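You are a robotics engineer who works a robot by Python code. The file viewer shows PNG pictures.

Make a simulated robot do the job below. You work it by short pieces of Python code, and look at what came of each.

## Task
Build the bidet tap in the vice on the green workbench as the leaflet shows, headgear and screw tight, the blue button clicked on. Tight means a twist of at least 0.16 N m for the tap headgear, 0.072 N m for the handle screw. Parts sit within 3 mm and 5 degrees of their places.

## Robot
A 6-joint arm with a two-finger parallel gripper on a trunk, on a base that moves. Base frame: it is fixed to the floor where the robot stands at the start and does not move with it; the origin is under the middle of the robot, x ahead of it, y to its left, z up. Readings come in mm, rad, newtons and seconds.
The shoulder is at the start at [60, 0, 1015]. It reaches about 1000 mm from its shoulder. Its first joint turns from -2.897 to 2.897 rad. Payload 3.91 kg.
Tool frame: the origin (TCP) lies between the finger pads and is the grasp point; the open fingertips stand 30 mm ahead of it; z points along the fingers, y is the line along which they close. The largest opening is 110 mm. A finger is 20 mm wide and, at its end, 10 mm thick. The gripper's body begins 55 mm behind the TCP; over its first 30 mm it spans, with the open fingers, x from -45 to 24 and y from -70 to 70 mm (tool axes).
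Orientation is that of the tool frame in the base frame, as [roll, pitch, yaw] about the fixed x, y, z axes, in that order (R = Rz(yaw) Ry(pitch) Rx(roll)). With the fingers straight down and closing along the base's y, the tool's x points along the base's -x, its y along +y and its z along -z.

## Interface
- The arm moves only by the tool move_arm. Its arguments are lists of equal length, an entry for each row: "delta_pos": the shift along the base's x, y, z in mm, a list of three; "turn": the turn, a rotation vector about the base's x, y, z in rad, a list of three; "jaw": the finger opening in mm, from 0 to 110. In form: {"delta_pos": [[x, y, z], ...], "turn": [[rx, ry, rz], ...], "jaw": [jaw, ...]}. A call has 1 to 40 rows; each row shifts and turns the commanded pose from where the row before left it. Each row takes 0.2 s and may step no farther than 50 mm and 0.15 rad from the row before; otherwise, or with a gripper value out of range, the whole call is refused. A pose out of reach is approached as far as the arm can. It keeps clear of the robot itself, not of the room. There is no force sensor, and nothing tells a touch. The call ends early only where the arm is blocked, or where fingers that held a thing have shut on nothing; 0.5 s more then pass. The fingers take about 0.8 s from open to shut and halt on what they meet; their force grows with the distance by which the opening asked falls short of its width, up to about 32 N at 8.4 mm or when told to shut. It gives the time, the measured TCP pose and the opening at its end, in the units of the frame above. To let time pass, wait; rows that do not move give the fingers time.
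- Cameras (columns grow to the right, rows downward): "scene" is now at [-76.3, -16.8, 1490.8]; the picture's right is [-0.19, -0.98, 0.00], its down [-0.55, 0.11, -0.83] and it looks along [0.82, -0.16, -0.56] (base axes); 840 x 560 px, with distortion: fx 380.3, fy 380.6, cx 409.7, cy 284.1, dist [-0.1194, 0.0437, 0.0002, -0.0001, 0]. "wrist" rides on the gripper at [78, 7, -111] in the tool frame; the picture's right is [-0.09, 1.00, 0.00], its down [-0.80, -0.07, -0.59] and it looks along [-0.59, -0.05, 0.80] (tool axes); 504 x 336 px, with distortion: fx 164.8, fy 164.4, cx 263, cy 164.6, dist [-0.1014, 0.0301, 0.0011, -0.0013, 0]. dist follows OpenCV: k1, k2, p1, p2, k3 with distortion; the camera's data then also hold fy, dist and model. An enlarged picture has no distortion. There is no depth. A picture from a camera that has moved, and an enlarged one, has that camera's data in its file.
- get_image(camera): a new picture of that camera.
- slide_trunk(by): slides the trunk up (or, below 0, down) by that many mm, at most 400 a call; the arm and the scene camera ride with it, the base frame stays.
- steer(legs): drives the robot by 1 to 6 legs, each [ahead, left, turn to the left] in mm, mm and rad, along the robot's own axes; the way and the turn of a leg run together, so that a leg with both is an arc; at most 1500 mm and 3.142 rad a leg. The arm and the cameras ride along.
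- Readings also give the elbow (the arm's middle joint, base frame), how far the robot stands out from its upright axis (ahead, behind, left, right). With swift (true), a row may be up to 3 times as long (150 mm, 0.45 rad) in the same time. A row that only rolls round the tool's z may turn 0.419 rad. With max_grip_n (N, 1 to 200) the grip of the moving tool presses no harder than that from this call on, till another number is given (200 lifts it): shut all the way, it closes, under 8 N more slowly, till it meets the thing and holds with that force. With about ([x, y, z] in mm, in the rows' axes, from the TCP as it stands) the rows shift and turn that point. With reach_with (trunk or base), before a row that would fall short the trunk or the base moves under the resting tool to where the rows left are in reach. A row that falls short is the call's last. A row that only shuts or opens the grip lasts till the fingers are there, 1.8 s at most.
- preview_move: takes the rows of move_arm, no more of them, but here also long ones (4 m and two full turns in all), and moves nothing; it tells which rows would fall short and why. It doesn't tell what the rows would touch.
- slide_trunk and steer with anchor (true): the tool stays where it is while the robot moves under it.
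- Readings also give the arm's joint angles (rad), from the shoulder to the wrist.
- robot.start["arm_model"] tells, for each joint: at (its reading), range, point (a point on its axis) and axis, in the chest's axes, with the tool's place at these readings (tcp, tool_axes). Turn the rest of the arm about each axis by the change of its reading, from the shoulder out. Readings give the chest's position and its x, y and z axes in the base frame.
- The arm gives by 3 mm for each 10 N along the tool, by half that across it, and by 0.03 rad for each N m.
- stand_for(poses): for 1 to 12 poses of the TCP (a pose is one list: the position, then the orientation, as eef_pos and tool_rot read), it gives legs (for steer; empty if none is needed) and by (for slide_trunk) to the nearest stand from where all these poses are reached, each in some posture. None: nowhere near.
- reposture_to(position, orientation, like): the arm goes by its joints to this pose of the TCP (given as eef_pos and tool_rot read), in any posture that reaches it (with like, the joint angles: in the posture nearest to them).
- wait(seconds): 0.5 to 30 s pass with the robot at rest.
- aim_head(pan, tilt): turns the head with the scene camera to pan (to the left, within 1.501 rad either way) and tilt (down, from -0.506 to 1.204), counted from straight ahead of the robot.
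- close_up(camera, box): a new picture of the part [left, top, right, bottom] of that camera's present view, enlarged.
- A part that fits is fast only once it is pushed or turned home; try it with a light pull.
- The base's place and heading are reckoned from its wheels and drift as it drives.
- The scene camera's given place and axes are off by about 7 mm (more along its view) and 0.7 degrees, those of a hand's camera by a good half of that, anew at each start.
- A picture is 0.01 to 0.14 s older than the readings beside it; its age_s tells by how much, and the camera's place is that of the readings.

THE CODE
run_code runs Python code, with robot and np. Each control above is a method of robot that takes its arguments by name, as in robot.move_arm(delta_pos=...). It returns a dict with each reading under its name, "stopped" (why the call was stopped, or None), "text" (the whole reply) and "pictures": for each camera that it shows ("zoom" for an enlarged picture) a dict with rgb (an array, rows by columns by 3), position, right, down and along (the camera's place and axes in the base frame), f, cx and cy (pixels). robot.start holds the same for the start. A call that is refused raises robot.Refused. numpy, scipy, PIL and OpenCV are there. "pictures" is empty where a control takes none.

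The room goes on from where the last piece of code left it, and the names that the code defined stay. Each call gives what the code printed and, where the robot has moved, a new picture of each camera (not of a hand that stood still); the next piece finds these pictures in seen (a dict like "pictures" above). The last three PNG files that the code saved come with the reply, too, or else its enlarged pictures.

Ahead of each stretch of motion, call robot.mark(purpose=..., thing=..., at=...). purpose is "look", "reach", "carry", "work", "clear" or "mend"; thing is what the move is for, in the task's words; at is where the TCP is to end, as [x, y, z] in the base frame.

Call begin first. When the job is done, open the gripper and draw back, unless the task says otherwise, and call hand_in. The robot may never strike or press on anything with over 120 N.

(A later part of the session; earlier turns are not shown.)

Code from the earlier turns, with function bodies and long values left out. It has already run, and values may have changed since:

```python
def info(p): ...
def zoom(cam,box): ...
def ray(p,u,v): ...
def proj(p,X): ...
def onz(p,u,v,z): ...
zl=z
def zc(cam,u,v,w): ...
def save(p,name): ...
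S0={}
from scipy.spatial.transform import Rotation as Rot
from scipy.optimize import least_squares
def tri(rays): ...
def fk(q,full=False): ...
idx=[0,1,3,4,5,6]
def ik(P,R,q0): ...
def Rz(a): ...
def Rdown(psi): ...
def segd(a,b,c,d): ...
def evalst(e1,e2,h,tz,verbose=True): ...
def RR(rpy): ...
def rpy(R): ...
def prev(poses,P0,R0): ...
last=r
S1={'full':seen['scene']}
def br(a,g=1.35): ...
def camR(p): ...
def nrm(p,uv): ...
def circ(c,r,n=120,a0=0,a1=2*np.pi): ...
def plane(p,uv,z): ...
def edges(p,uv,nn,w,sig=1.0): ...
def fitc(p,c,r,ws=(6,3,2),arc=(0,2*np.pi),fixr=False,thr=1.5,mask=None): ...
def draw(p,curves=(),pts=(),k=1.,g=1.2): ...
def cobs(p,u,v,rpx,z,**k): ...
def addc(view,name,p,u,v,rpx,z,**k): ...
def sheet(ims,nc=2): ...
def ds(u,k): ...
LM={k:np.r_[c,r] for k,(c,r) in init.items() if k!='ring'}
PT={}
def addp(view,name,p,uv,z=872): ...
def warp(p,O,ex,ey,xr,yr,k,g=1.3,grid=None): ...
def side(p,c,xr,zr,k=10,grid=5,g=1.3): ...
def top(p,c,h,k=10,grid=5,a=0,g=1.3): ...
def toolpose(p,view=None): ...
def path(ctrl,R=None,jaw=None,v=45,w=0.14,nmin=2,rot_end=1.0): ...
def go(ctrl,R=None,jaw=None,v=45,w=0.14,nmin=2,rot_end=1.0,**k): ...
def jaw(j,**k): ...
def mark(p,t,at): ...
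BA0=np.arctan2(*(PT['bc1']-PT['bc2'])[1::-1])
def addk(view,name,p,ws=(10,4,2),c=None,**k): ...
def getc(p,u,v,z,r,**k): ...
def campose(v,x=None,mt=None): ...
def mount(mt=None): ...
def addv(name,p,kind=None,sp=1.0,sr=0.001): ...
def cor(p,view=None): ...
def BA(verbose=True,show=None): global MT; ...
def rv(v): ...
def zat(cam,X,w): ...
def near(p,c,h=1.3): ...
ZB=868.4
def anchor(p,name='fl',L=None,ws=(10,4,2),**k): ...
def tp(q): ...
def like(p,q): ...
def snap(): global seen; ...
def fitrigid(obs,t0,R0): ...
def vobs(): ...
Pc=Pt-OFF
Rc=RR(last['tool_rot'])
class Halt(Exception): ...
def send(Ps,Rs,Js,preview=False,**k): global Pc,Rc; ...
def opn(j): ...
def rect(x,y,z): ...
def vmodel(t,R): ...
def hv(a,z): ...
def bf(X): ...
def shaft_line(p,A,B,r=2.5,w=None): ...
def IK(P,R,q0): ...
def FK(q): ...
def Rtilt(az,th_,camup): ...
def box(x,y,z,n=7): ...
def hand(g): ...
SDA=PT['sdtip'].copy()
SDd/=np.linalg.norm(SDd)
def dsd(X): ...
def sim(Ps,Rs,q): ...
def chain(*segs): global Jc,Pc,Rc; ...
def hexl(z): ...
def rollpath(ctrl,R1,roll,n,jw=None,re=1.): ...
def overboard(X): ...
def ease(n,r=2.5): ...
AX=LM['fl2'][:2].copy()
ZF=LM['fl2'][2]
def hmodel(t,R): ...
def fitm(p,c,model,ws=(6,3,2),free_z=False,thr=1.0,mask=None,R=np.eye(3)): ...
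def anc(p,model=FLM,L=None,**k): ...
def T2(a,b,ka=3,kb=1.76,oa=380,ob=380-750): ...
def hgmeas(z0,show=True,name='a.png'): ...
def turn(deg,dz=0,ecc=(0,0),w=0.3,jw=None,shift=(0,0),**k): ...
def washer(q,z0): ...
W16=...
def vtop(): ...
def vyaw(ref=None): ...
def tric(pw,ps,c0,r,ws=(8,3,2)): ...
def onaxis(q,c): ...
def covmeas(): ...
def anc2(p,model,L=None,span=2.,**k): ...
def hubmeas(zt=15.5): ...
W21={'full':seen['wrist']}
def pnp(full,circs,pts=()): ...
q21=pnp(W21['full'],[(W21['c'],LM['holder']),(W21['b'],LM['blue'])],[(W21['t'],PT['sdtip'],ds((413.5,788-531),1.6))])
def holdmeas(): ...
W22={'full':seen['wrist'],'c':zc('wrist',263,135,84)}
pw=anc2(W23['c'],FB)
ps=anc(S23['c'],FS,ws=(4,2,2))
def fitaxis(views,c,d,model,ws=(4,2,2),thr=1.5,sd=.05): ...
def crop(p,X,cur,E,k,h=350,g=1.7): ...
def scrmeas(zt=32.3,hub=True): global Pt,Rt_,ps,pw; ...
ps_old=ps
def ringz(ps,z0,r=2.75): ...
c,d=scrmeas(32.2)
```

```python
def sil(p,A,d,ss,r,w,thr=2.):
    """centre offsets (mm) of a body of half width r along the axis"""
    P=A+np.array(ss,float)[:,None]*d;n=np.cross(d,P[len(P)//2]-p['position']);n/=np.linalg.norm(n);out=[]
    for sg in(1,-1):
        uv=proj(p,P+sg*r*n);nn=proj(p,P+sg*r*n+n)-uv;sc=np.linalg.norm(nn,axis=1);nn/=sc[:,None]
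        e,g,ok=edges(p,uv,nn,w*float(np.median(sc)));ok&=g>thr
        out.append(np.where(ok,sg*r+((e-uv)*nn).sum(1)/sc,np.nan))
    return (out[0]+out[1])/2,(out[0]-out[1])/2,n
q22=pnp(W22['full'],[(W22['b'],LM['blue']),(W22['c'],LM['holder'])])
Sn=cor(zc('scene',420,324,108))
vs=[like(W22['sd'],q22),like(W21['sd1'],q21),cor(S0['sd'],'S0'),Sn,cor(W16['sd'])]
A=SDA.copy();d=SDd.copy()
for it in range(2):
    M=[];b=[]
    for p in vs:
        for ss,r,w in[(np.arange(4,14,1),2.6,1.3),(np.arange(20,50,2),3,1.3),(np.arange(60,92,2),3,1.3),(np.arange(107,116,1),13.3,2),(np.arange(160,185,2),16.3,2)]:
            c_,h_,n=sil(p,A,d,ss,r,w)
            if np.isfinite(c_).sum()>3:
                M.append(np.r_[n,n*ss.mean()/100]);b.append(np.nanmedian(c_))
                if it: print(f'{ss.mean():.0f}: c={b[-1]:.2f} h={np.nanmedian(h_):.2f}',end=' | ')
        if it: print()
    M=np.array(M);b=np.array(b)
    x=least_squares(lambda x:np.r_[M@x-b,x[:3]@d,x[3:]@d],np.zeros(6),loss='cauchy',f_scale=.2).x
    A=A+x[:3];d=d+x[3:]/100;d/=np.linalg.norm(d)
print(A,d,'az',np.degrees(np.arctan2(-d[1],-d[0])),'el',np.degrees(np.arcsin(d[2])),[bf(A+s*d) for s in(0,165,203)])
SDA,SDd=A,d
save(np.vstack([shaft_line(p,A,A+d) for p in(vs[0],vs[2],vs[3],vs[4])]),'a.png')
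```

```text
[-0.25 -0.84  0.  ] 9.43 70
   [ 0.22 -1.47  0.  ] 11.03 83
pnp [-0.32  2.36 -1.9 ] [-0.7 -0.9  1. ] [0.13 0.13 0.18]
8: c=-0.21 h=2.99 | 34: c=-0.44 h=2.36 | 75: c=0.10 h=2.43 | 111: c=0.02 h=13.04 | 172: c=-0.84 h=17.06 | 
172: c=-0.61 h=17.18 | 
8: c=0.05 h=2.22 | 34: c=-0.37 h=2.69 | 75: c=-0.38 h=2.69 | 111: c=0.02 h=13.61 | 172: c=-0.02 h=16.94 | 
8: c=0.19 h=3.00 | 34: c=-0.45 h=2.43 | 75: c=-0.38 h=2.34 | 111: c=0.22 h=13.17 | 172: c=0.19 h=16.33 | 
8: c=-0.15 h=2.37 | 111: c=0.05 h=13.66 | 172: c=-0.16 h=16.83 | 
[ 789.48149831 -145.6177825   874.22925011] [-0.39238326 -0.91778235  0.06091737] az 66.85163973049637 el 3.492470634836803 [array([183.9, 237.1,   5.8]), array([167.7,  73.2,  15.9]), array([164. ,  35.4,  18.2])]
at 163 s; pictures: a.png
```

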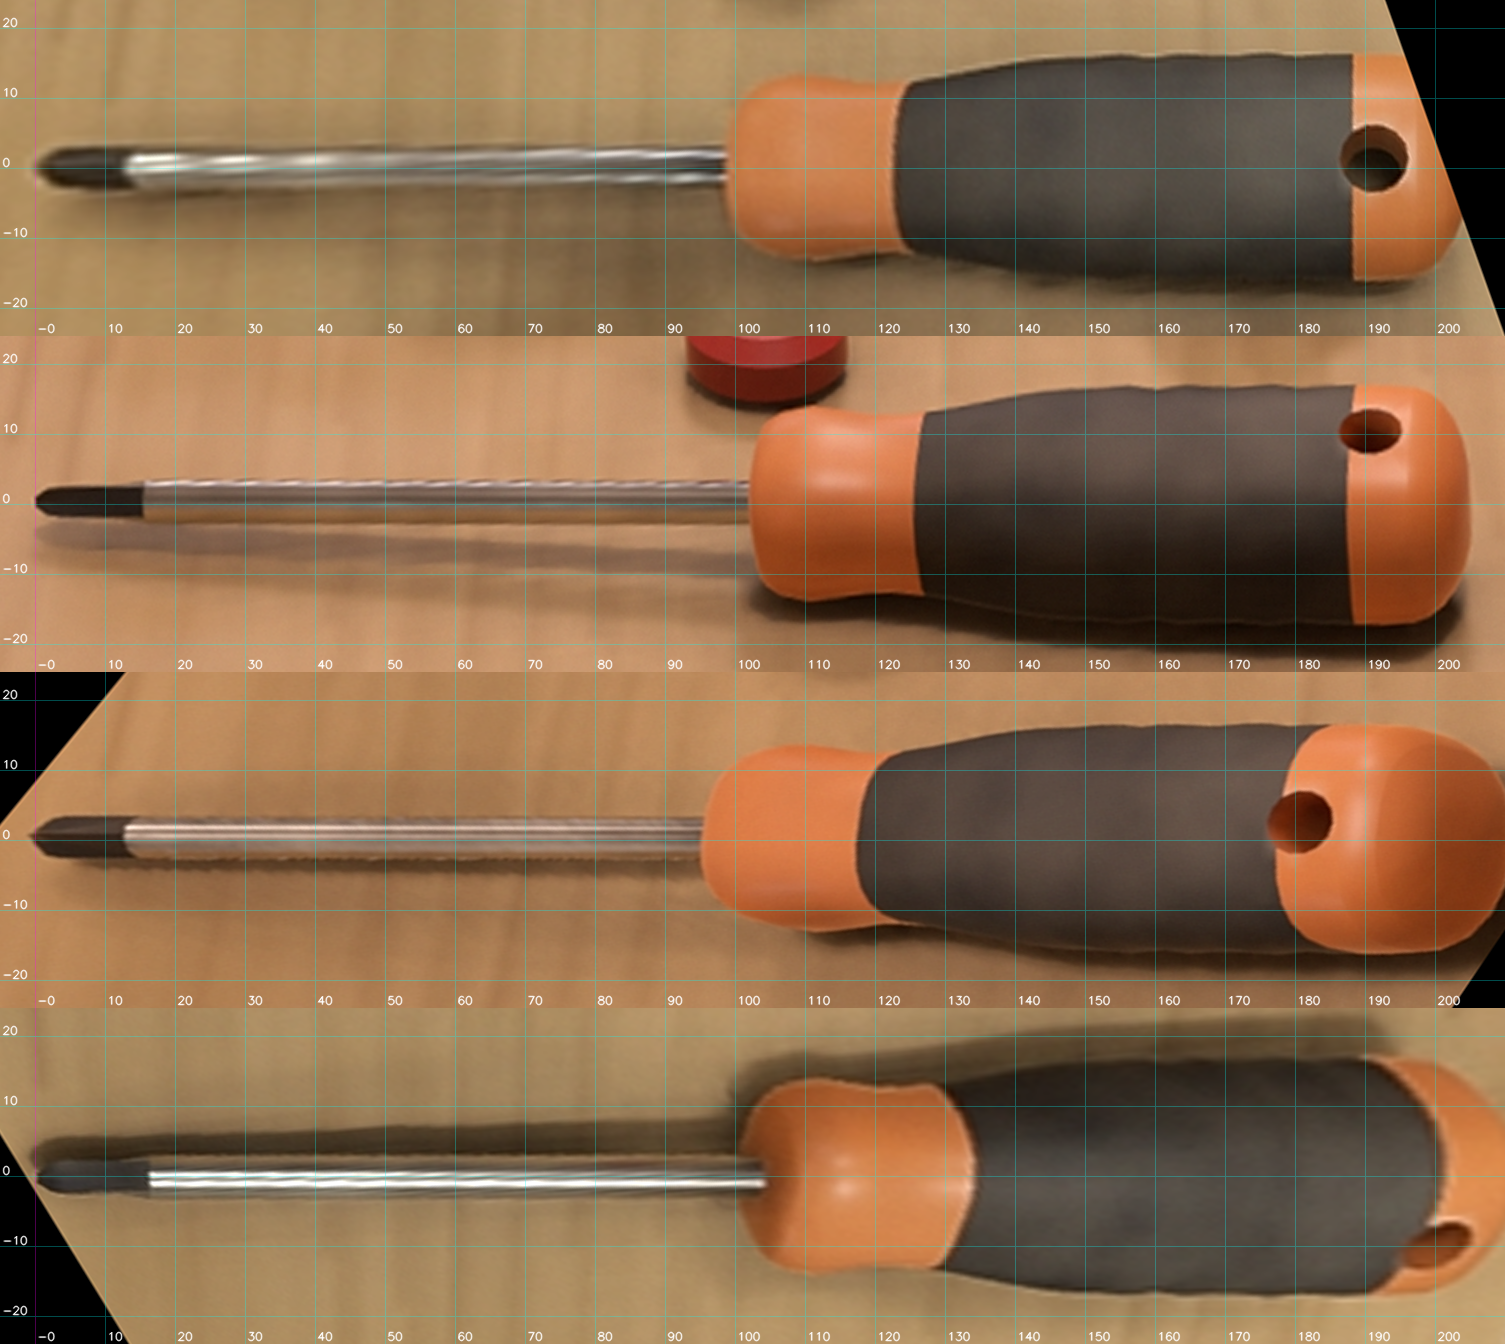

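```python
azs=np.arctan2(-SDd[1],-SDd[0]);Rsd=Rtilt(azs,np.arcsin(SDd[2]),False)
Psd=SDA+SDd*(166+31)
def benchclear(P,R,g=50):
    out={}
    for k,v in hand(g).items():
        X=P+(v+[0,0,1.5])@R.T;b=(X-PT['bc2'])@Rz(BA0);h=X[:,2]-ZB
        d1=np.hypot(np.maximum(-b[:,1],0),np.maximum(h,0));d2=np.hypot(np.maximum(-11-b[:,1],0),np.maximum(h+8,0))
        out[k]=float(np.minimum(d1,d2).min().round(1))
    return out
print(benchclear(Psd,Rsd))
OFF3=np.array([0.3,-2.0,0.3])
Ppre=Psd+SDd*42+[0,0,6]
qa,e=IK(Pc+[0,0,18],Rc,last['joint angles'])
qb,e2=IK(Ppre-OFF3,Rsd,[-1.7,1.18,0,2.18,.2,-1.78,0]);qc,e3=IK(Psd-OFF3,Rsd,qb);qm,e4=IK(Ppre+[0,0,170],Rtilt(azs,.5,False),[-1.7,.5,0,2.18,.2,-.7,0])
print(qa.round(2),qb.round(2),qc.round(2),qm.round(2),e,e2,e3,e4)
def jpath(Q,n):
    Q=np.array(Q);t=np.linspace(0,1,300)[:,None,None];C=np.repeat(Q[None],300,0)
    while C.shape[1]>1: C=C[:,:-1]*(1-t)+C[:,1:]*t
    C=C[:,0];F=[FK(q) for q in C]
    cost=[max(np.linalg.norm(a[0]-b[0])/45,Rot.from_matrix(a[1]@b[1].T).magnitude()/.13,np.abs(qa_-qb_).max()/.2) for a,b,qa_,qb_ in zip(F[:-1],F[1:],C[:-1],C[1:])]
    s=np.r_[0,np.cumsum(cost)];print('min rows',s[-1].round(1));qs=[np.array([np.interp(a*s[-1],s,C[:,k]) for k in range(7)]) for a in ease(n)]
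    return [FK(q)[0] for q in qs],[FK(q)[1] for q in qs],qs
qm2=(qa+qb)/2;qm2[1]=.3;qm2[3]=2.1;qm2[0]=-1.6
Ps,Rs,qs=jpath([qa,qm2,qb],26)
for P,R,q in zip(Ps,Rs,qs): print(bf(P+30*R[:,2]),q[idx].round(2),benchclear(P,R))
rows=([Pc+[0,0,6],Pc+[0,0,15]]+Ps,[Rc,Rc]+Rs,[24,24]+[50]*26)
print(send(*rows,preview=True))
```

```text
{'fing': 5.9, 'body': 5.1, 'cam': 37.7}
[-1.32  0.78  0.    0.87 -0.    1.49  0.44] [-1.79  1.17  0.    2.28  0.31 -1.81  0.09] [-1.74  1.13  0.    2.17  0.26 -1.67  0.04] [-1.63  0.08  0.    2.06  1.05 -0.14 -0.98] 2.6339803620451644e-12 1.578246053718127e-13 1.0135765051678109e-13 2.1311405180845512e-13
min rows 16.5
[341.7 173.1 172.3] [-1.33  0.77  0.89  0.    1.46  0.44] {'fing': 170.4, 'body': 254.9, 'cam': 291.2}
[331.5 175.9 164.6] [-1.34  0.75  0.95  0.01  1.38  0.43] {'fing': 161.4, 'body': 244.3, 'cam': 278.6}
[314.7 179.5 151.6] [-1.36  0.71  1.05  0.02  1.24  0.41] {'fing': 146.3, 'body': 226.1, 'cam': 256.7}
[298.3 181.9 138.5] [-1.39  0.69  1.15  0.04  1.1   0.4 ] {'fing': 131.2, 'body': 207.7, 'cam': 234.3}
[282.5 183.  125.4] [-1.41  0.66  1.24  0.05  0.96  0.39] {'fing': 116.4, 'body': 189.1, 'cam': 211.4}
[267.4 183.  112.6] [-1.43  0.64  1.33  0.06  0.82  0.37] {'fing': 101.9, 'body': 170.7, 'cam': 188.5}
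[253.3 181.8 100.3] [-1.45  0.63  1.41  0.08  0.68  0.36] {'fing': 88.1, 'body': 152.8, 'cam': 165.8}
[240.3 179.4  88.5] [-1.48  0.62  1.49  0.09  0.54  0.34] {'fing': 75.0, 'body': 135.3, 'cam': 143.4}
[228.5 175.9  77.5] [-1.5   0.61  1.57  0.1   0.4   0.33] {'fing': 62.7, 'body': 118.7, 'cam': 121.6}
[218.  171.3  67.2] [-1.52  0.61  1.64  0.12  0.26  0.31] {'fing': 51.5, 'body': 102.9, 'cam': 100.6}
[208.9 165.7  57.8] [-1.54  0.61  1.71  0.13  0.12  0.3 ] {'fing': 41.3, 'body': 88.2, 'cam': 80.5}
[201.1 159.2  49.4] [-1.56  0.62  1.78  0.14 -0.02  0.28] {'fing': 32.2, 'body': 74.6, 'cam': 61.5}
[194.5 151.9  42.1] [-1.58  0.64  1.84  0.16 -0.16  0.27] {'fing': 24.3, 'body': 62.2, 'cam': 44.7}
[189.2 143.9  35.7] [-1.6   0.66  1.9   0.17 -0.3   0.25] {'fing': 17.7, 'body': 51.1, 'cam': 32.3}
[185.  135.2  30.5] [-1.62  0.68  1.95  0.18 -0.44  0.24] {'fing': 12.4, 'body': 41.3, 'cam': 24.5}
[181.8 125.9  26.3] [-1.64  0.71  2.    0.19 -0.58  0.22] {'fing': 8.3, 'body': 32.9, 'cam': 20.5}
[179.3 116.2  23.2] [-1.66  0.74  2.05  0.21 -0.72  0.21] {'fing': 5.4, 'body': 25.7, 'cam': 19.7}
[177.4 106.1  21.1] [-1.67  0.78  2.09  0.22 -0.86  0.19] {'fing': 3.7, 'body': 19.9, 'cam': 22.2}
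[175.9  95.7  20. ] [-1.69  0.83  2.13  0.23 -1.    0.18] {'fing': 3.1, 'body': 15.5, 'cam': 27.1}
[174.5  85.1  19.6] [-1.71  0.87  2.16  0.25 -1.14  0.16] {'fing': 3.6, 'body': 17.4, 'cam': 33.2}
[173.   74.4  20. ] [-1.73  0.93  2.2   0.26 -1.28  0.15] {'fing': 4.8, 'body': 20.8, 'cam': 40.6}
[171.2  63.4  20.8] [-1.74  0.98  2.22  0.27 -1.42  0.14] {'fing': 6.8, 'body': 25.6, 'cam': 49.1}
[168.8  52.2  22. ] [-1.76  1.05  2.25  0.29 -1.56  0.12] {'fing': 9.3, 'body': 28.4, 'cam': 59.1}
[165.7  40.7  23.3] [-1.78  1.12  2.27  0.3  -1.7   0.11] {'fing': 12.0, 'body': 31.4, 'cam': 69.4}
[163.4  33.7  24. ] [-1.79  1.16  2.28  0.31 -1.78  0.1 ] {'fing': 13.6, 'body': 35.8, 'cam': 75.5}
[162.5  31.3  24.3] [-1.79  1.17  2.28  0.31 -1.81  0.09] {'fing': 14.2, 'body': 37.5, 'cam': 77.6}
would fall short: row 15, 16, 17, 18, 19, 20 (row 15: the arm can't take that pose from this posture; short by 4.0 mm and 0.017 rad; another posture of the arm reaches the last pose; with reach_with the robot looks for a place from which the rows are in reach)
at 163 s; pictures: scene, wrist
```

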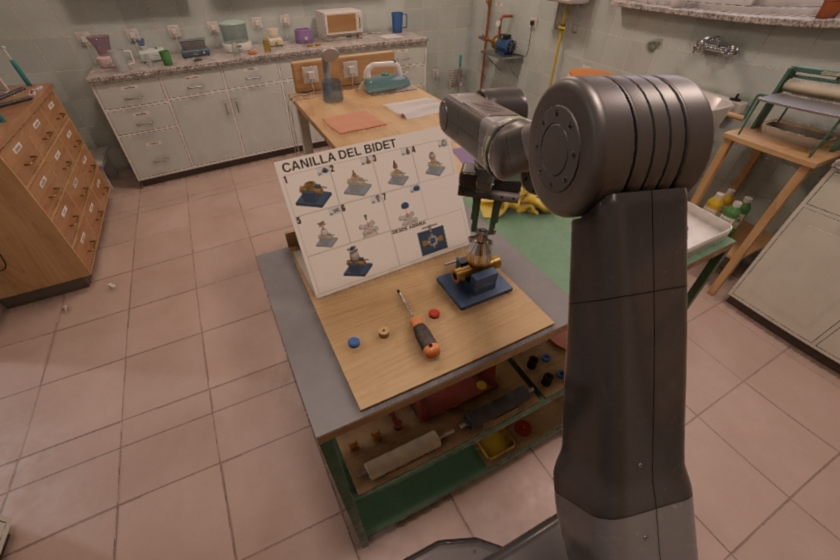

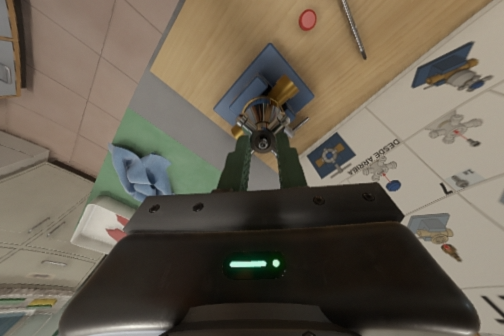

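```python
def planar(Ptrue,pitch,q5,q7,q0):
    def mk(x): return np.array([x[0],x[1],0,x[2],q5,pitch-x[1]-x[2],q7])
    s=least_squares(lambda x:FK(mk(x))[0]-Ptrue,[q0[0],q0[1],q0[3]]);return mk(s.x)
def sm(a,lo_,hi_):
    t=np.clip((a-lo_)/(hi_-lo_),0,1);return t*t*(3-2*t)
def bez(C,t):
    C=np.array(C,float)
    while len(C)>1: C=C[:-1]*(1-t)+C[1:]*t
    return C[0]
def ppath(C,qa,qb,q5w,pw_=(0,1),extra=4,vmax=45,wmax=.125):
    pa,pb=qa[[1,3,5]].sum(),qb[[1,3,5]].sum();q=qa;Q=[]
    for t in np.linspace(0,1,120):
        tt=np.clip((t-pw_[0])/(pw_[1]-pw_[0]),0,1);tt=.5*tt+.5*sm(tt,0,1)
        q=planar(bez(C,t),pa+(pb-pa)*tt,qa[4]+(qb[4]-qa[4])*sm(t,*q5w),qa[6]+(qb[6]-qa[6])*sm(t,0,1),q);Q.append(q)
    Q=np.array(Q);F=[FK(q) for q in Q]
    cost=[max(np.linalg.norm(a[0]-b[0])/vmax,Rot.from_matrix(a[1]@b[1].T).magnitude()/wmax,np.abs(x-y).max()/.22) for a,b,x,y in zip(F[:-1],F[1:],Q[:-1],Q[1:])]
    s=np.r_[0,np.cumsum(cost)];n=int(s[-1])+extra
    qs=[np.array([np.interp(a*s[-1],s,Q[:,k]) for k in range(7)]) for a in ease(n)]
    return [FK(q)[0]-OFF3 for q in qs],[FK(q)[1] for q in qs],qs
qa,e=IK(Pc+OFF3,Rc,last['joint angles'])
Ppre=Psd+SDd*30+[0,0,22]
qb,e2=IK(Ppre,Rsd,[-1.7,1.18,0,2.18,.2,-1.78,0])
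Ps,Rs,qs=ppath([Pc+OFF3,Pc+OFF3+[-5,-5,70],Ppre+[0,0,190],Ppre+SDd*15+[0,0,70],Ppre],qa,qb,(.6,1),(0.05,.92))
for P,R,q in zip(Ps,Rs,qs): print(bf(P+30*R[:,2]),q[idx].round(2),benchclear(P,R))
rows=(Ps,Rs,[24,24]+[52]*(len(Ps)-2))
print(send(*rows,preview=True))
```

```text
[343.7 170.5 164.9] [-1.32  0.78  0.9  -0.    1.46  0.44] {'fing': 163.4, 'body': 248.4, 'cam': 285.4}
[334.5 163.1 179.5] [-1.33  0.71  0.97 -0.    1.41  0.43] {'fing': 176.7, 'body': 260.1, 'cam': 294.1}
[316.7 149.7 189.3] [-1.36  0.61  1.12 -0.    1.25  0.41] {'fing': 184.2, 'body': 263.8, 'cam': 290.9}
[298.6 136.3 192.7] [-1.38  0.52  1.27 -0.    1.09  0.38] {'fing': 185.4, 'body': 260.5, 'cam': 280.2}
[280.9 123.4 192.6] [-1.41  0.43  1.41 -0.    0.93  0.36] {'fing': 183.4, 'body': 253.3, 'cam': 265.7}
[264.  111.1 190. ] [-1.44  0.36  1.55 -0.    0.76  0.33] {'fing': 179.2, 'body': 243.4, 'cam': 249.8}
[247.9  99.6 185.6] [-1.46  0.31  1.67 -0.    0.59  0.31] {'fing': 173.4, 'body': 231.4, 'cam': 232.9}
[232.7  88.8 179.5] [-1.49  0.26  1.79 -0.    0.4   0.28] {'fing': 166.2, 'body': 217.5, 'cam': 215.4}
[218.5  78.7 171.9] [-1.52  0.24  1.91 -0.    0.21  0.25] {'fing': 157.8, 'body': 202.4, 'cam': 197.2}
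[205.7  69.6 163. ] [-1.54  0.23  2.02 -0.    0.01  0.22] {'fing': 148.5, 'body': 186.7, 'cam': 179.2}
[195.   62.1 153.7] [-1.56  0.25  2.11 -0.   -0.2   0.2 ] {'fing': 138.9, 'body': 171.4, 'cam': 162.5}
[186.2  55.8 143.9] [-1.58  0.3   2.18  0.01 -0.4   0.18] {'fing': 129.0, 'body': 156.4, 'cam': 145.7}
[179.   50.7 133.8] [-1.61  0.36  2.24  0.03 -0.61  0.16] {'fing': 118.7, 'body': 141.4, 'cam': 130.2}
[173.5  46.5 123.3] [-1.63  0.44  2.29  0.06 -0.81  0.14] {'fing': 108.2, 'body': 127.0, 'cam': 116.2}
[169.3  43.3 112.2] [-1.66  0.54  2.33  0.1  -1.01  0.12] {'fing': 97.4, 'body': 113.1, 'cam': 104.0}
[166.2  41.  100.2] [-1.69  0.66  2.34  0.14 -1.22  0.1 ] {'fing': 86.0, 'body': 99.7, 'cam': 92.9}
[164.2  39.5  86.5] [-1.73  0.8   2.35  0.19 -1.42  0.09] {'fing': 73.4, 'body': 86.1, 'cam': 83.0}
[163.2  39.5  68.8] [-1.76  0.96  2.33  0.24 -1.63  0.07] {'fing': 57.3, 'body': 67.5, 'cam': 73.5}
[163.5  41.7  47.7] [-1.77  1.06  2.29  0.28 -1.71  0.07] {'fing': 37.4, 'body': 44.9, 'cam': 67.9}
[163.7  43.2  39.5] [-1.77  1.09  2.28  0.29 -1.73  0.06] {'fing': 29.5, 'body': 36.8, 'cam': 65.7}
would fall short: row 11, 12, 13, 19 (row 11: the arm can't take that pose from this posture; short by 14.0 mm and 0.07 rad; another posture of the arm reaches the last pose; with reach_with the robot looks for a place from which the rows are in reach)
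at 163 s; pictures: scene, wrist
```

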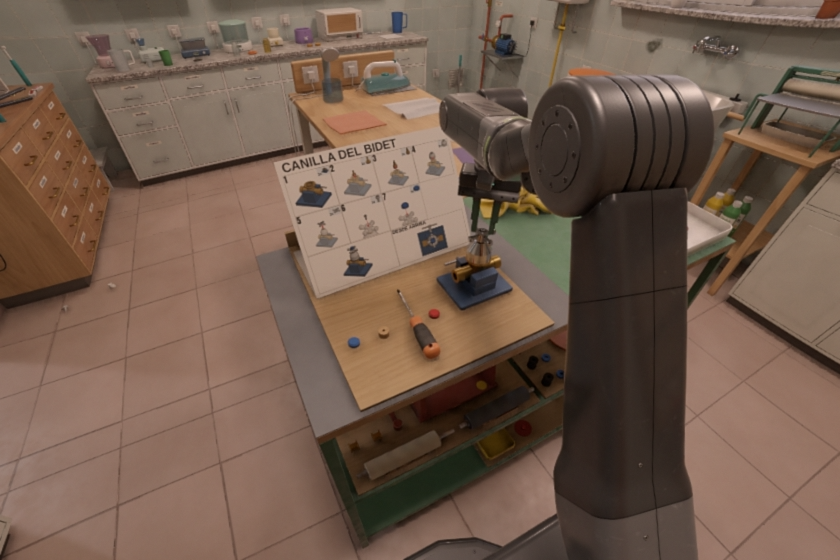

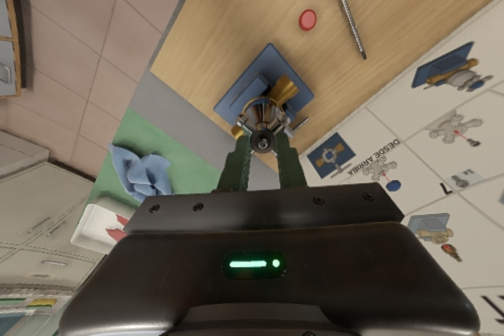

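```python
qa,e=IK(Pc+OFF3+[0,0,28],Rc,last['joint angles'])
PB=Psd+SDd*20+[0,0,105];RB_=Rtilt(azs+.1,.22,False)
qB,e=IK(PB,RB_,[-1.66,.54,0,2.3,.1,-1.,.1]);print(qa.round(2),qB.round(2),e)
for t in np.linspace(0,1,16):
    q=qa+(qB-qa)*t;P,R=FK(q);print(bf(P+30*R[:,2]),round(np.linalg.norm((P+30*R[:,2])[:2]-AX)),benchclear(P,R))
print(bf(np.r_[AX,ZF+70]))
for uv,z in[((231,556),ZB+3),((746,377),ZB+3)]: print('leaflet foot',bf(plane(cor(S1['leaf'],'S1'),uv,z)[0]))
```

```text
[-1.32  0.77  0.    0.86 -0.    1.51  0.44] [-1.68  0.59  0.    2.32  0.1  -1.12 -0.02] 1.1003784285888579e-12
[345.9 170.3 185.1] 1 {'fing': 183.6, 'body': 268.6, 'cam': 305.6}
[332.9 185.3 158.7] 20 {'fing': 155.0, 'body': 237.0, 'cam': 269.0}
[318.7 197.3 134.9] 39 {'fing': 129.1, 'body': 207.5, 'cam': 233.9}
[303.9 205.9 113.9] 55 {'fing': 106.2, 'body': 180.7, 'cam': 200.7}
[288.6 211.2  95.8] 71 {'fing': 86.5, 'body': 156.5, 'cam': 169.6}
[273.3 213.1  80.9] 85 {'fing': 70.2, 'body': 135.4, 'cam': 141.0}
[258.1 211.4  69.2] 97 {'fing': 57.3, 'body': 117.4, 'cam': 115.0}
[243.4 206.3  60.8] 109 {'fing': 48.1, 'body': 102.7, 'cam': 92.1}
[229.4 197.7  55.8] 120 {'fing': 42.5, 'body': 91.4, 'cam': 72.3}
[216.2 185.7  54.3] 131 {'fing': 40.7, 'body': 83.6, 'cam': 56.0}
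[204.2 170.5  56.3] 142 {'fing': 42.7, 'body': 79.4, 'cam': 43.2}
[193.3 152.1  61.7] 154 {'fing': 48.3, 'body': 78.8, 'cam': 35.6}
[183.6 130.7  70.6] 168 {'fing': 57.7, 'body': 81.9, 'cam': 40.4}
[175.3 106.6  82.9] 183 {'fing': 70.8, 'body': 88.5, 'cam': 51.2}
[168.3  79.9  98.6] 200 {'fing': 87.4, 'body': 99.0, 'cam': 69.2}
[162.6  50.8 117.5] 219 {'fing': 107.4, 'body': 117.9, 'cam': 91.3}
[346.5 170.5 160.5]
leaflet foot [ 13.6 296.7   3. ]
leaflet foot [432.4 307.2   3. ]
at 163 s; pictures: none, as the robot has not moved
```

```python
qA=np.array([-1.49,0.33,0,1.68,0,0.6,0.28]);PA,RA=FK(qA)
for t in np.linspace(0,1,14):
    q=qA+(qb-qA)*t;P,R=FK(q);H=np.concatenate(list(hand(52).values()));print(bf(P+30*R[:,2]),benchclear(P,R),dsd(P+H@R.T).min().round(1))
qa,e=IK(Pc+OFF3,Rc,last['joint angles'])
Ps,Rs,qs=ppath([Pc+OFF3,Pc+OFF3+[-3,-3,50],PA],qa,qA,(.6,1),(0.05,1),extra=4)
for P,R,q in zip(Ps,Rs,qs): print(bf(P+30*R[:,2]),q[idx].round(2))
rows=(Ps,Rs,[24]+[52]*(len(Ps)-1));print(send(*rows,preview=True))
```

```text
[234.5  96.4 169.3] {'fing': 158.2, 'body': 219.4, 'cam': 224.4} 139.9
[222.5 115.2 140.7] {'fing': 128.2, 'body': 184.2, 'cam': 181.5} 110.7
[211.2 129.1 114.4] {'fing': 100.6, 'body': 151.3, 'cam': 141.5} 83.7
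[201.  138.4  90.6] {'fing': 75.9, 'body': 121.0, 'cam': 104.8} 59.9
[192.3 143.3  69.7] {'fing': 54.2, 'body': 93.8, 'cam': 71.7} 40.7
[185.2 143.9  51.9] {'fing': 35.9, 'body': 69.9, 'cam': 43.3} 25.7
[179.7 140.7  37.4] {'fing': 21.1, 'body': 49.6, 'cam': 22.5} 13.5
[175.7 134.   26.3] {'fing': 10.1, 'body': 33.1, 'cam': 9.5} 7.8
[173.  124.1  18.9] {'fing': 3.1, 'body': 20.6, 'cam': 7.0} 1.3
[171.2 111.4  15.4] {'fing': 0.1, 'body': 12.2, 'cam': 11.2} 5.5
[170.   96.4  15.7] {'fing': 1.4, 'body': 8.1, 'cam': 20.9} 7.1
[168.8  79.4  20. ] {'fing': 6.8, 'body': 15.8, 'cam': 34.2} 7.9
[167.2  61.   28.1] {'fing': 16.3, 'body': 25.6, 'cam': 50.6} 8.4
[164.6  41.4  39.8] {'fing': 29.8, 'body': 38.2, 'cam': 67.5} 11.4
[344.3 171.3 163.6] [-1.32  0.78  0.91 -0.    1.45  0.44]
[340.  168.9 173.7] [-1.33  0.73  0.96 -0.    1.39  0.42]
[330.4 163.1 181.4] [-1.34  0.66  1.07 -0.    1.26  0.39]
[318.1 155.5 184.7] [-1.36  0.58  1.19 -0.    1.13  0.36]
[302.7 145.7 185.1] [-1.38  0.51  1.31 -0.    0.99  0.33]
[282.9 132.5 182.7] [-1.41  0.45  1.44 -0.    0.84  0.3 ]
[256.3 114.2 176.3] [-1.45  0.38  1.58 -0.    0.69  0.28]
[239.3 102.2 171. ] [-1.48  0.34  1.66 -0.    0.62  0.28]
[233.6  98.2 169. ] [-1.49  0.33  1.68 -0.    0.6   0.28]
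every row is in reach
at 163 s; pictures: scene, wrist
```

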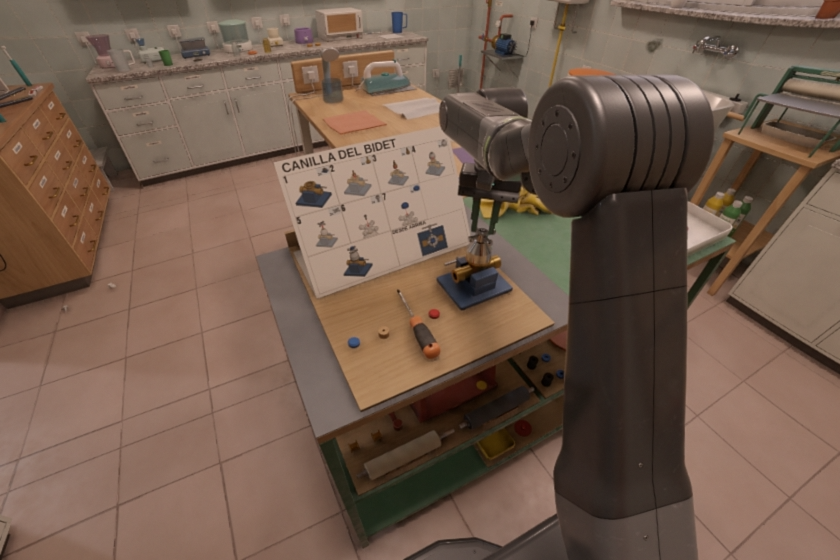

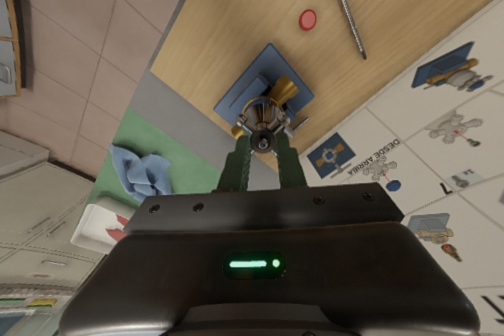

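```python
qB=np.array([-1.66,0.55,0,2.31,0.1,-1.0,0.12]);PB,RB_=FK(qB)
print([float(bf(FK(qA+(qB-qA)*t)[0]+30*FK(qA+(qB-qA)*t)[1][:,2])[2]) for t in np.linspace(0,1,9)])
def repost(q):
    global Pc,Rc,last
    P,R=FK(q)
    last=robot.reposture_to(position=P.tolist(),orientation=rpy(R).tolist(),like=[float(a) for a in q])
    print(last['text']);Pc=P-OFF3;Rc=R
    print('eef-target',(np.array(last['eef_pos'])-P).round(1),(Rot.from_matrix(RR(last['tool_rot'])@R.T).as_rotvec()*1e3).round())
    if last['stopped']: raise Halt(last['stopped'])
mark('reach','screwdriver',Psd)
Ps,Rs,Js=rows;Js[1]=24
send(Ps,Rs,Js)
repost(qB)
```

```text
[169.3, 146.8, 128.3, 114.1, 104.3, 99.0, 98.4, 102.4, 111.1]
t=165.7 rows=9 stop=None cmd=[ 789.07 -307.05 1063.26] eef-cmd=[ 0.  -2.2  0.8] rot_err=[4. 5. 5.] gap=51.7 q=[-1.487, 0.325, 0.0, 1.677, 0.016, 0.606, 0.262] trunk=[-430.0, 110.0]
time_s: 168.4
eef_pos: [712.5, -349.7, 986.9]
tool_rot: [2.683, 1.248, -2.375]
finger_gap: 51.7
joint angles: [-1.658, 0.548, 0.0, 2.309, 0.098, -1.0, 0.119]
elbow: [576.3, -570.5, 1410.4]
trunk travel left (down, up): [-430.0, 110.0]
robot x, y, heading: [476.3, -722.7, -0.323]
stands out: [280.0, 280.0, 464.0, 280.0]
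chest position: [475.9, -724.9, 1015.2]
chest axes: [[0.9481, -0.318, 0.0005], [0.318, 0.9481, -0.0012], [-0.0001, 0.0013, 1.0]]
head pan, tilt: [1.121, 0.75]
eef-target [ 1.7  0.9 -1.1] [ 0. -2. -2.]
at 168 s; pictures: scene, wrist
```

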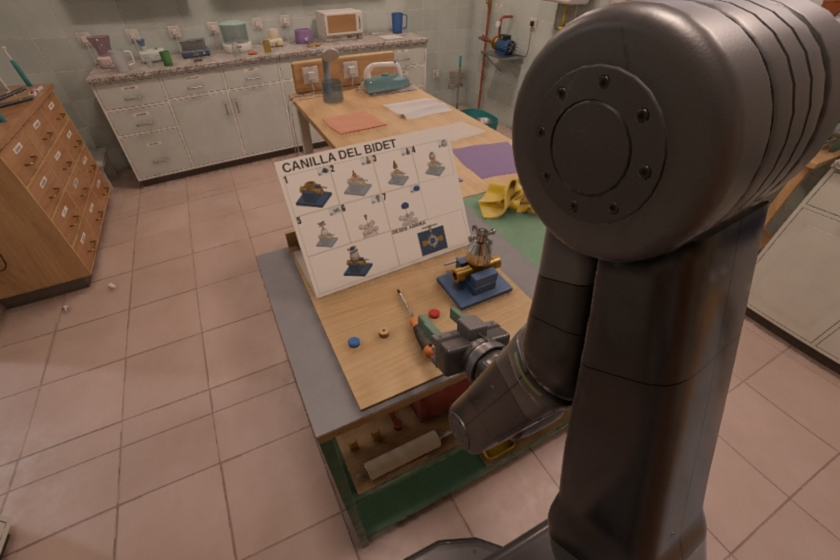

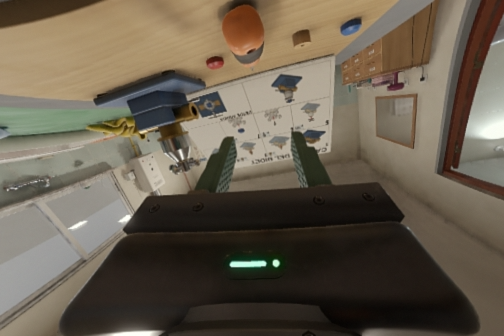

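```python
W25={'full':seen['wrist'],'sd':zc('wrist',243,38,110),'tap':zc('wrist',176,158,84)}
Pt,Rt_=toolpose(W25['full']);print(Pt-PB)
ptap=cor(W25['tap'])
save(sheet([draw(cor(W25['sd']),[SDA+SDd*187+circ([0,0,0],16)@Rsd.T],k=1.6,g=1.5)[::-1,::-1],side(ptap,AX,(-45,45),(ZF+20,ZF+85),8,grid=10,g=1.5)]),'b.png')
OFF4=OFF3+(Pt-PB)*.35+np.array([1.7,.9,-1.1])*.35
T=Psd+SDd*24+[0,0,2]-OFF4
rows=path([T+SDd*12+[0,0,22],T],Rsd,v=22,w=.08,rot_end=.85)
print([benchclear(P+OFF4,R) for P,R in zip(rows[0],rows[1])][-4:]);t=send(*rows,preview=True);print(t)
if 'every' in t: send(*rows)
```

```text
[-0.35551064 -0.84518612  0.16699862]
[{'fing': 44.1, 'body': 59.2, 'cam': 73.5}, {'fing': 25.6, 'body': 35.2, 'cam': 66.7}, {'fing': 13.4, 'body': 24.3, 'cam': 63.3}, {'fing': 9.4, 'body': 20.9, 'cam': 61.6}]
every row is in reach
t=170.2 rows=7 stop=None cmd=[ 701.99 -346.47  889.72] eef-cmd=[ 0.5 -2.9  0.4] rot_err=[-2. -4. -3.] gap=51.7 q=[-1.768, 1.154, 0.0, 2.241, 0.286, -1.754, 0.068] trunk=[-430.0, 110.0]
at 170 s; pictures: scene, wrist, b.png
```

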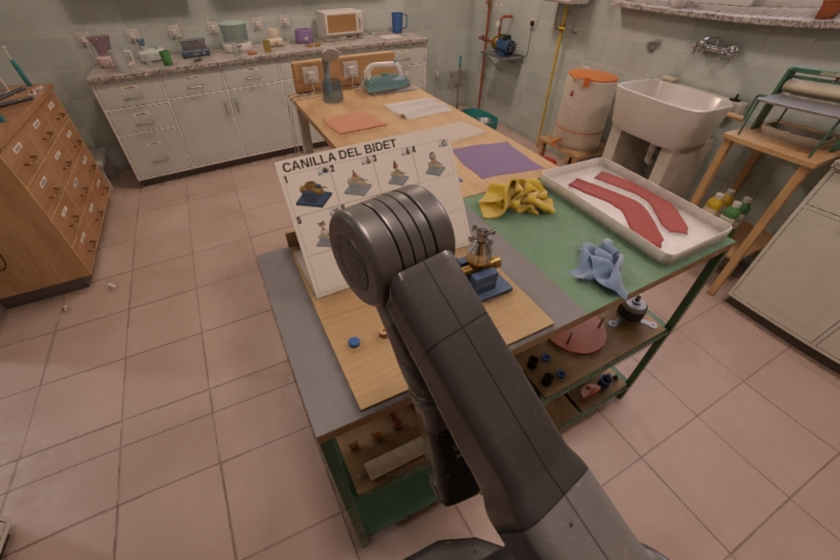

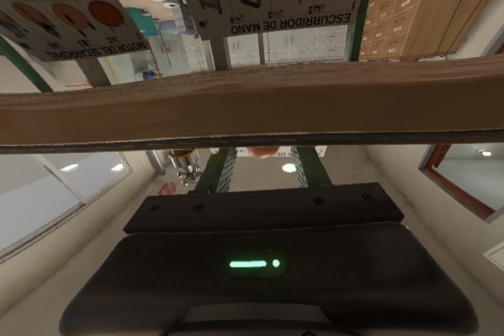

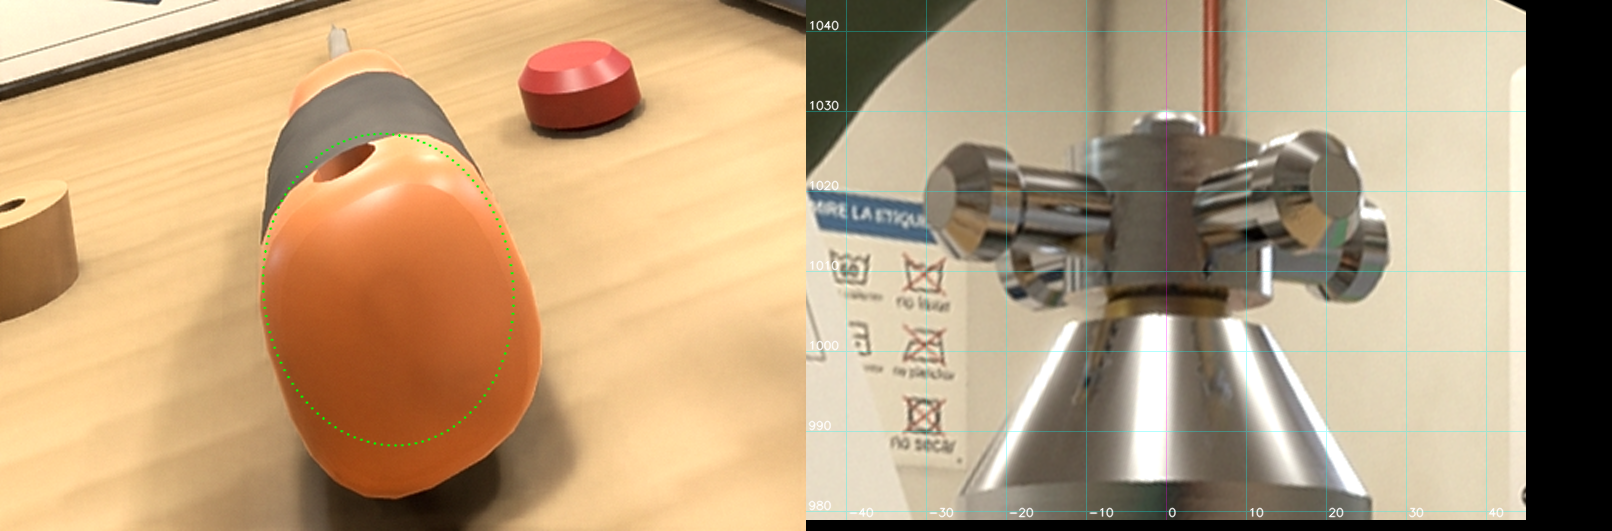

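```python
W26={'full':seen['wrist'],'sd':zc('wrist',263,160,100),'tap':zc('wrist',186,162,84)}
Pt,Rt_=toolpose(W26['full']);print('tool-cmd',Pt-Pc,'target in tool',Rt_.T@(Psd-Pt),'by eef',Rt_.T@(Psd-np.array(last['eef_pos'])))
def sq(a,n=2.6):
    t=np.linspace(0,2*np.pi,120);return np.c_[a*np.sign(np.cos(t))*np.abs(np.cos(t))**(2/n),a*np.sign(np.sin(t))*np.abs(np.sin(t))**(2/n),0*t]
edge=np.array([PT['bc2']*[1,1,0]+Rz(BA0)@[e1,-11,ZB-8] for e1 in np.arange(0,330,2)])
save(sheet([draw(cor(W26['sd']),[SDA+SDd*196+sq(15.6)@Rsd.T,edge],k=1.6,g=2)[::-1,::-1],draw(cor(W26['tap']),[circ(np.r_[AX-.5,ZF+65.3],13),circ(np.r_[AX,ZF],28),edge],k=1.6,g=2)[::-1,::-1]]),'b.png')
```

```text
tool-cmd [ 0.79696134 -3.04994885  1.68672395] target in tool [ 3.6237901   0.60977945 25.19698994] by eef [ 2.32111016  0.29348501 25.12535011]
at 170 s; pictures: b.png
```

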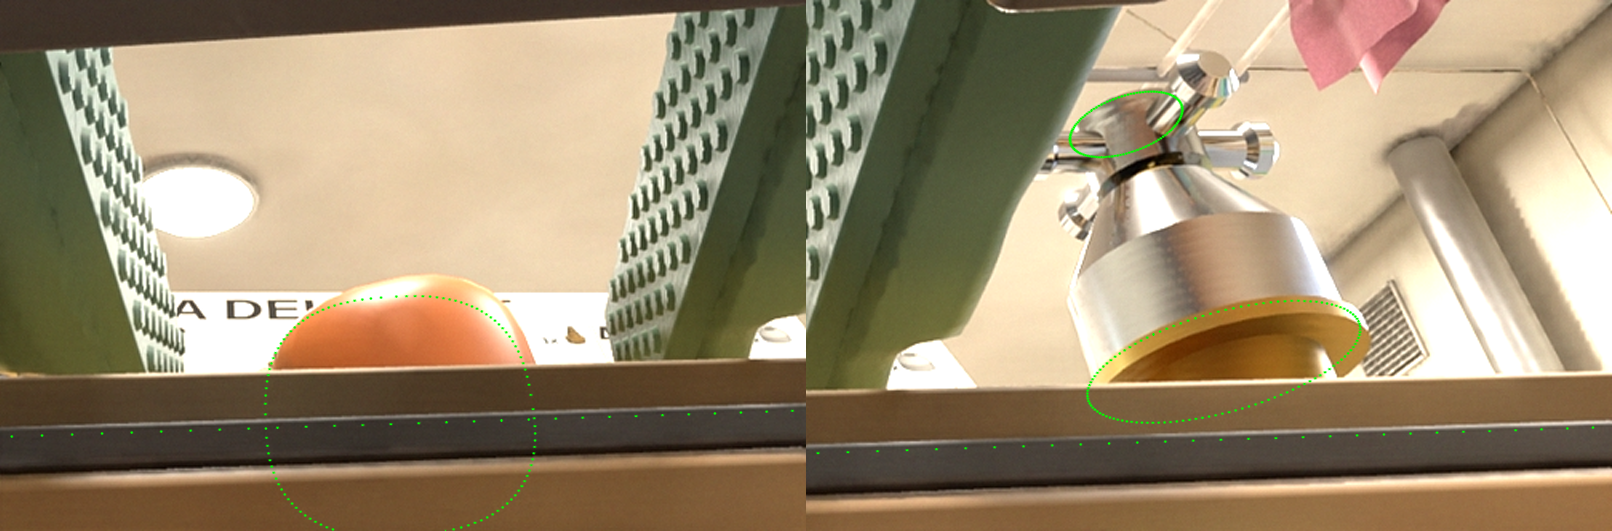

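```python
T=Pc+Rt_@[2.9,0.2,24.5];mark('reach','screwdriver',T)
go([T],v=8,jaw=44)
jaw(0,max_grip_n=200)
PSD_CMD,RSD_CMD=Pc.copy(),Rc.copy()
if 28<last['finger_gap']<36:
    mark('carry','screwdriver',np.r_[AX,ZF+265])
    go([Pc+[0,0,40],Pc+[0,0,95]+SDd*14],Rtilt(azs+.03,.12,False),v=22)
```

```text
t=171.7 rows=6 stop=None cmd=[ 711.5  -324.13  885.31] eef-cmd=[ 0.7 -1.4  0.9] rot_err=[ 1.  2. -2.] gap=43.4 q=[-1.747, 1.134, 0.0, 2.18, 0.26, -1.679, 0.047] trunk=[-430.0, 110.0]
t=173.0 rows=1 stop=None cmd=[ 711.5  -324.13  885.31] eef-cmd=[ 1.  -1.2  0.8] rot_err=[-4.  1. -5.] gap=32.7 q=[-1.747, 1.131, 0.0, 2.18, 0.26, -1.674, 0.044] trunk=[-430.0, 110.0]
t=174.8 rows=7 stop=None cmd=[ 706.01 -336.98  981.16] eef-cmd=[ 1.3 -2.9  0.2] rot_err=[-1. -2. -5.] gap=32.7 q=[-1.735, 0.714, 0.0, 2.292, 0.227, -1.319, -0.031] trunk=[-430.0, 110.0]
at 175 s; pictures: scene, wrist
```

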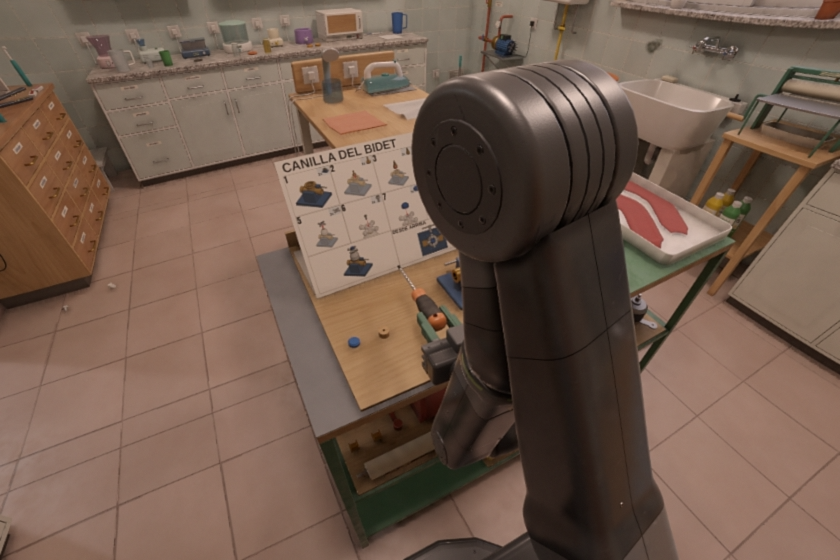

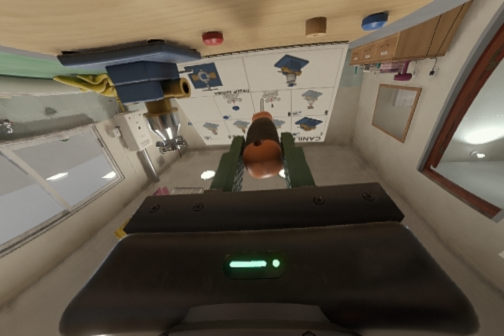

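```python
W27={'full':seen['wrist'],'tip':zc('wrist',262,112,84),'sd':zc('wrist',263,140,140)};S27={'sd':zc('scene',420,298,108)}
pw=cor(W27['sd']);ps=cor(S27['sd']);Pt,Rt_=tp(pw)
A=Pt+Rt_@[0,0,197]
save(np.vstack([shaft_line(p,A,A-Rt_[:,2]) for p in(pw,ps)]),'a.png')
save(sheet([draw(cor(W27['tip']),[A[None]],k=4,g=1.8)[200:1000,650:1350],draw(pw,[Pt+Rt_@[0,0,10]+sq(16)@Rt_.T],k=2.4,g=1.8)[:,250:950]]),'b.png')
def tipof(q,L=197):
    P,R=FK(q);return P+L*R[:,2]
print('leaflet top',[bf(tri([ray(cor(zl,'S0'),*a),ray(cor(S1['leaf'],'S1'),*b)])[0]) for a,b in[((233,232),(78,96))]])
```

```text
leaflet top [array([  7.8, 443.1, 265.1])]
at 175 s; pictures: a.png, b.png
```

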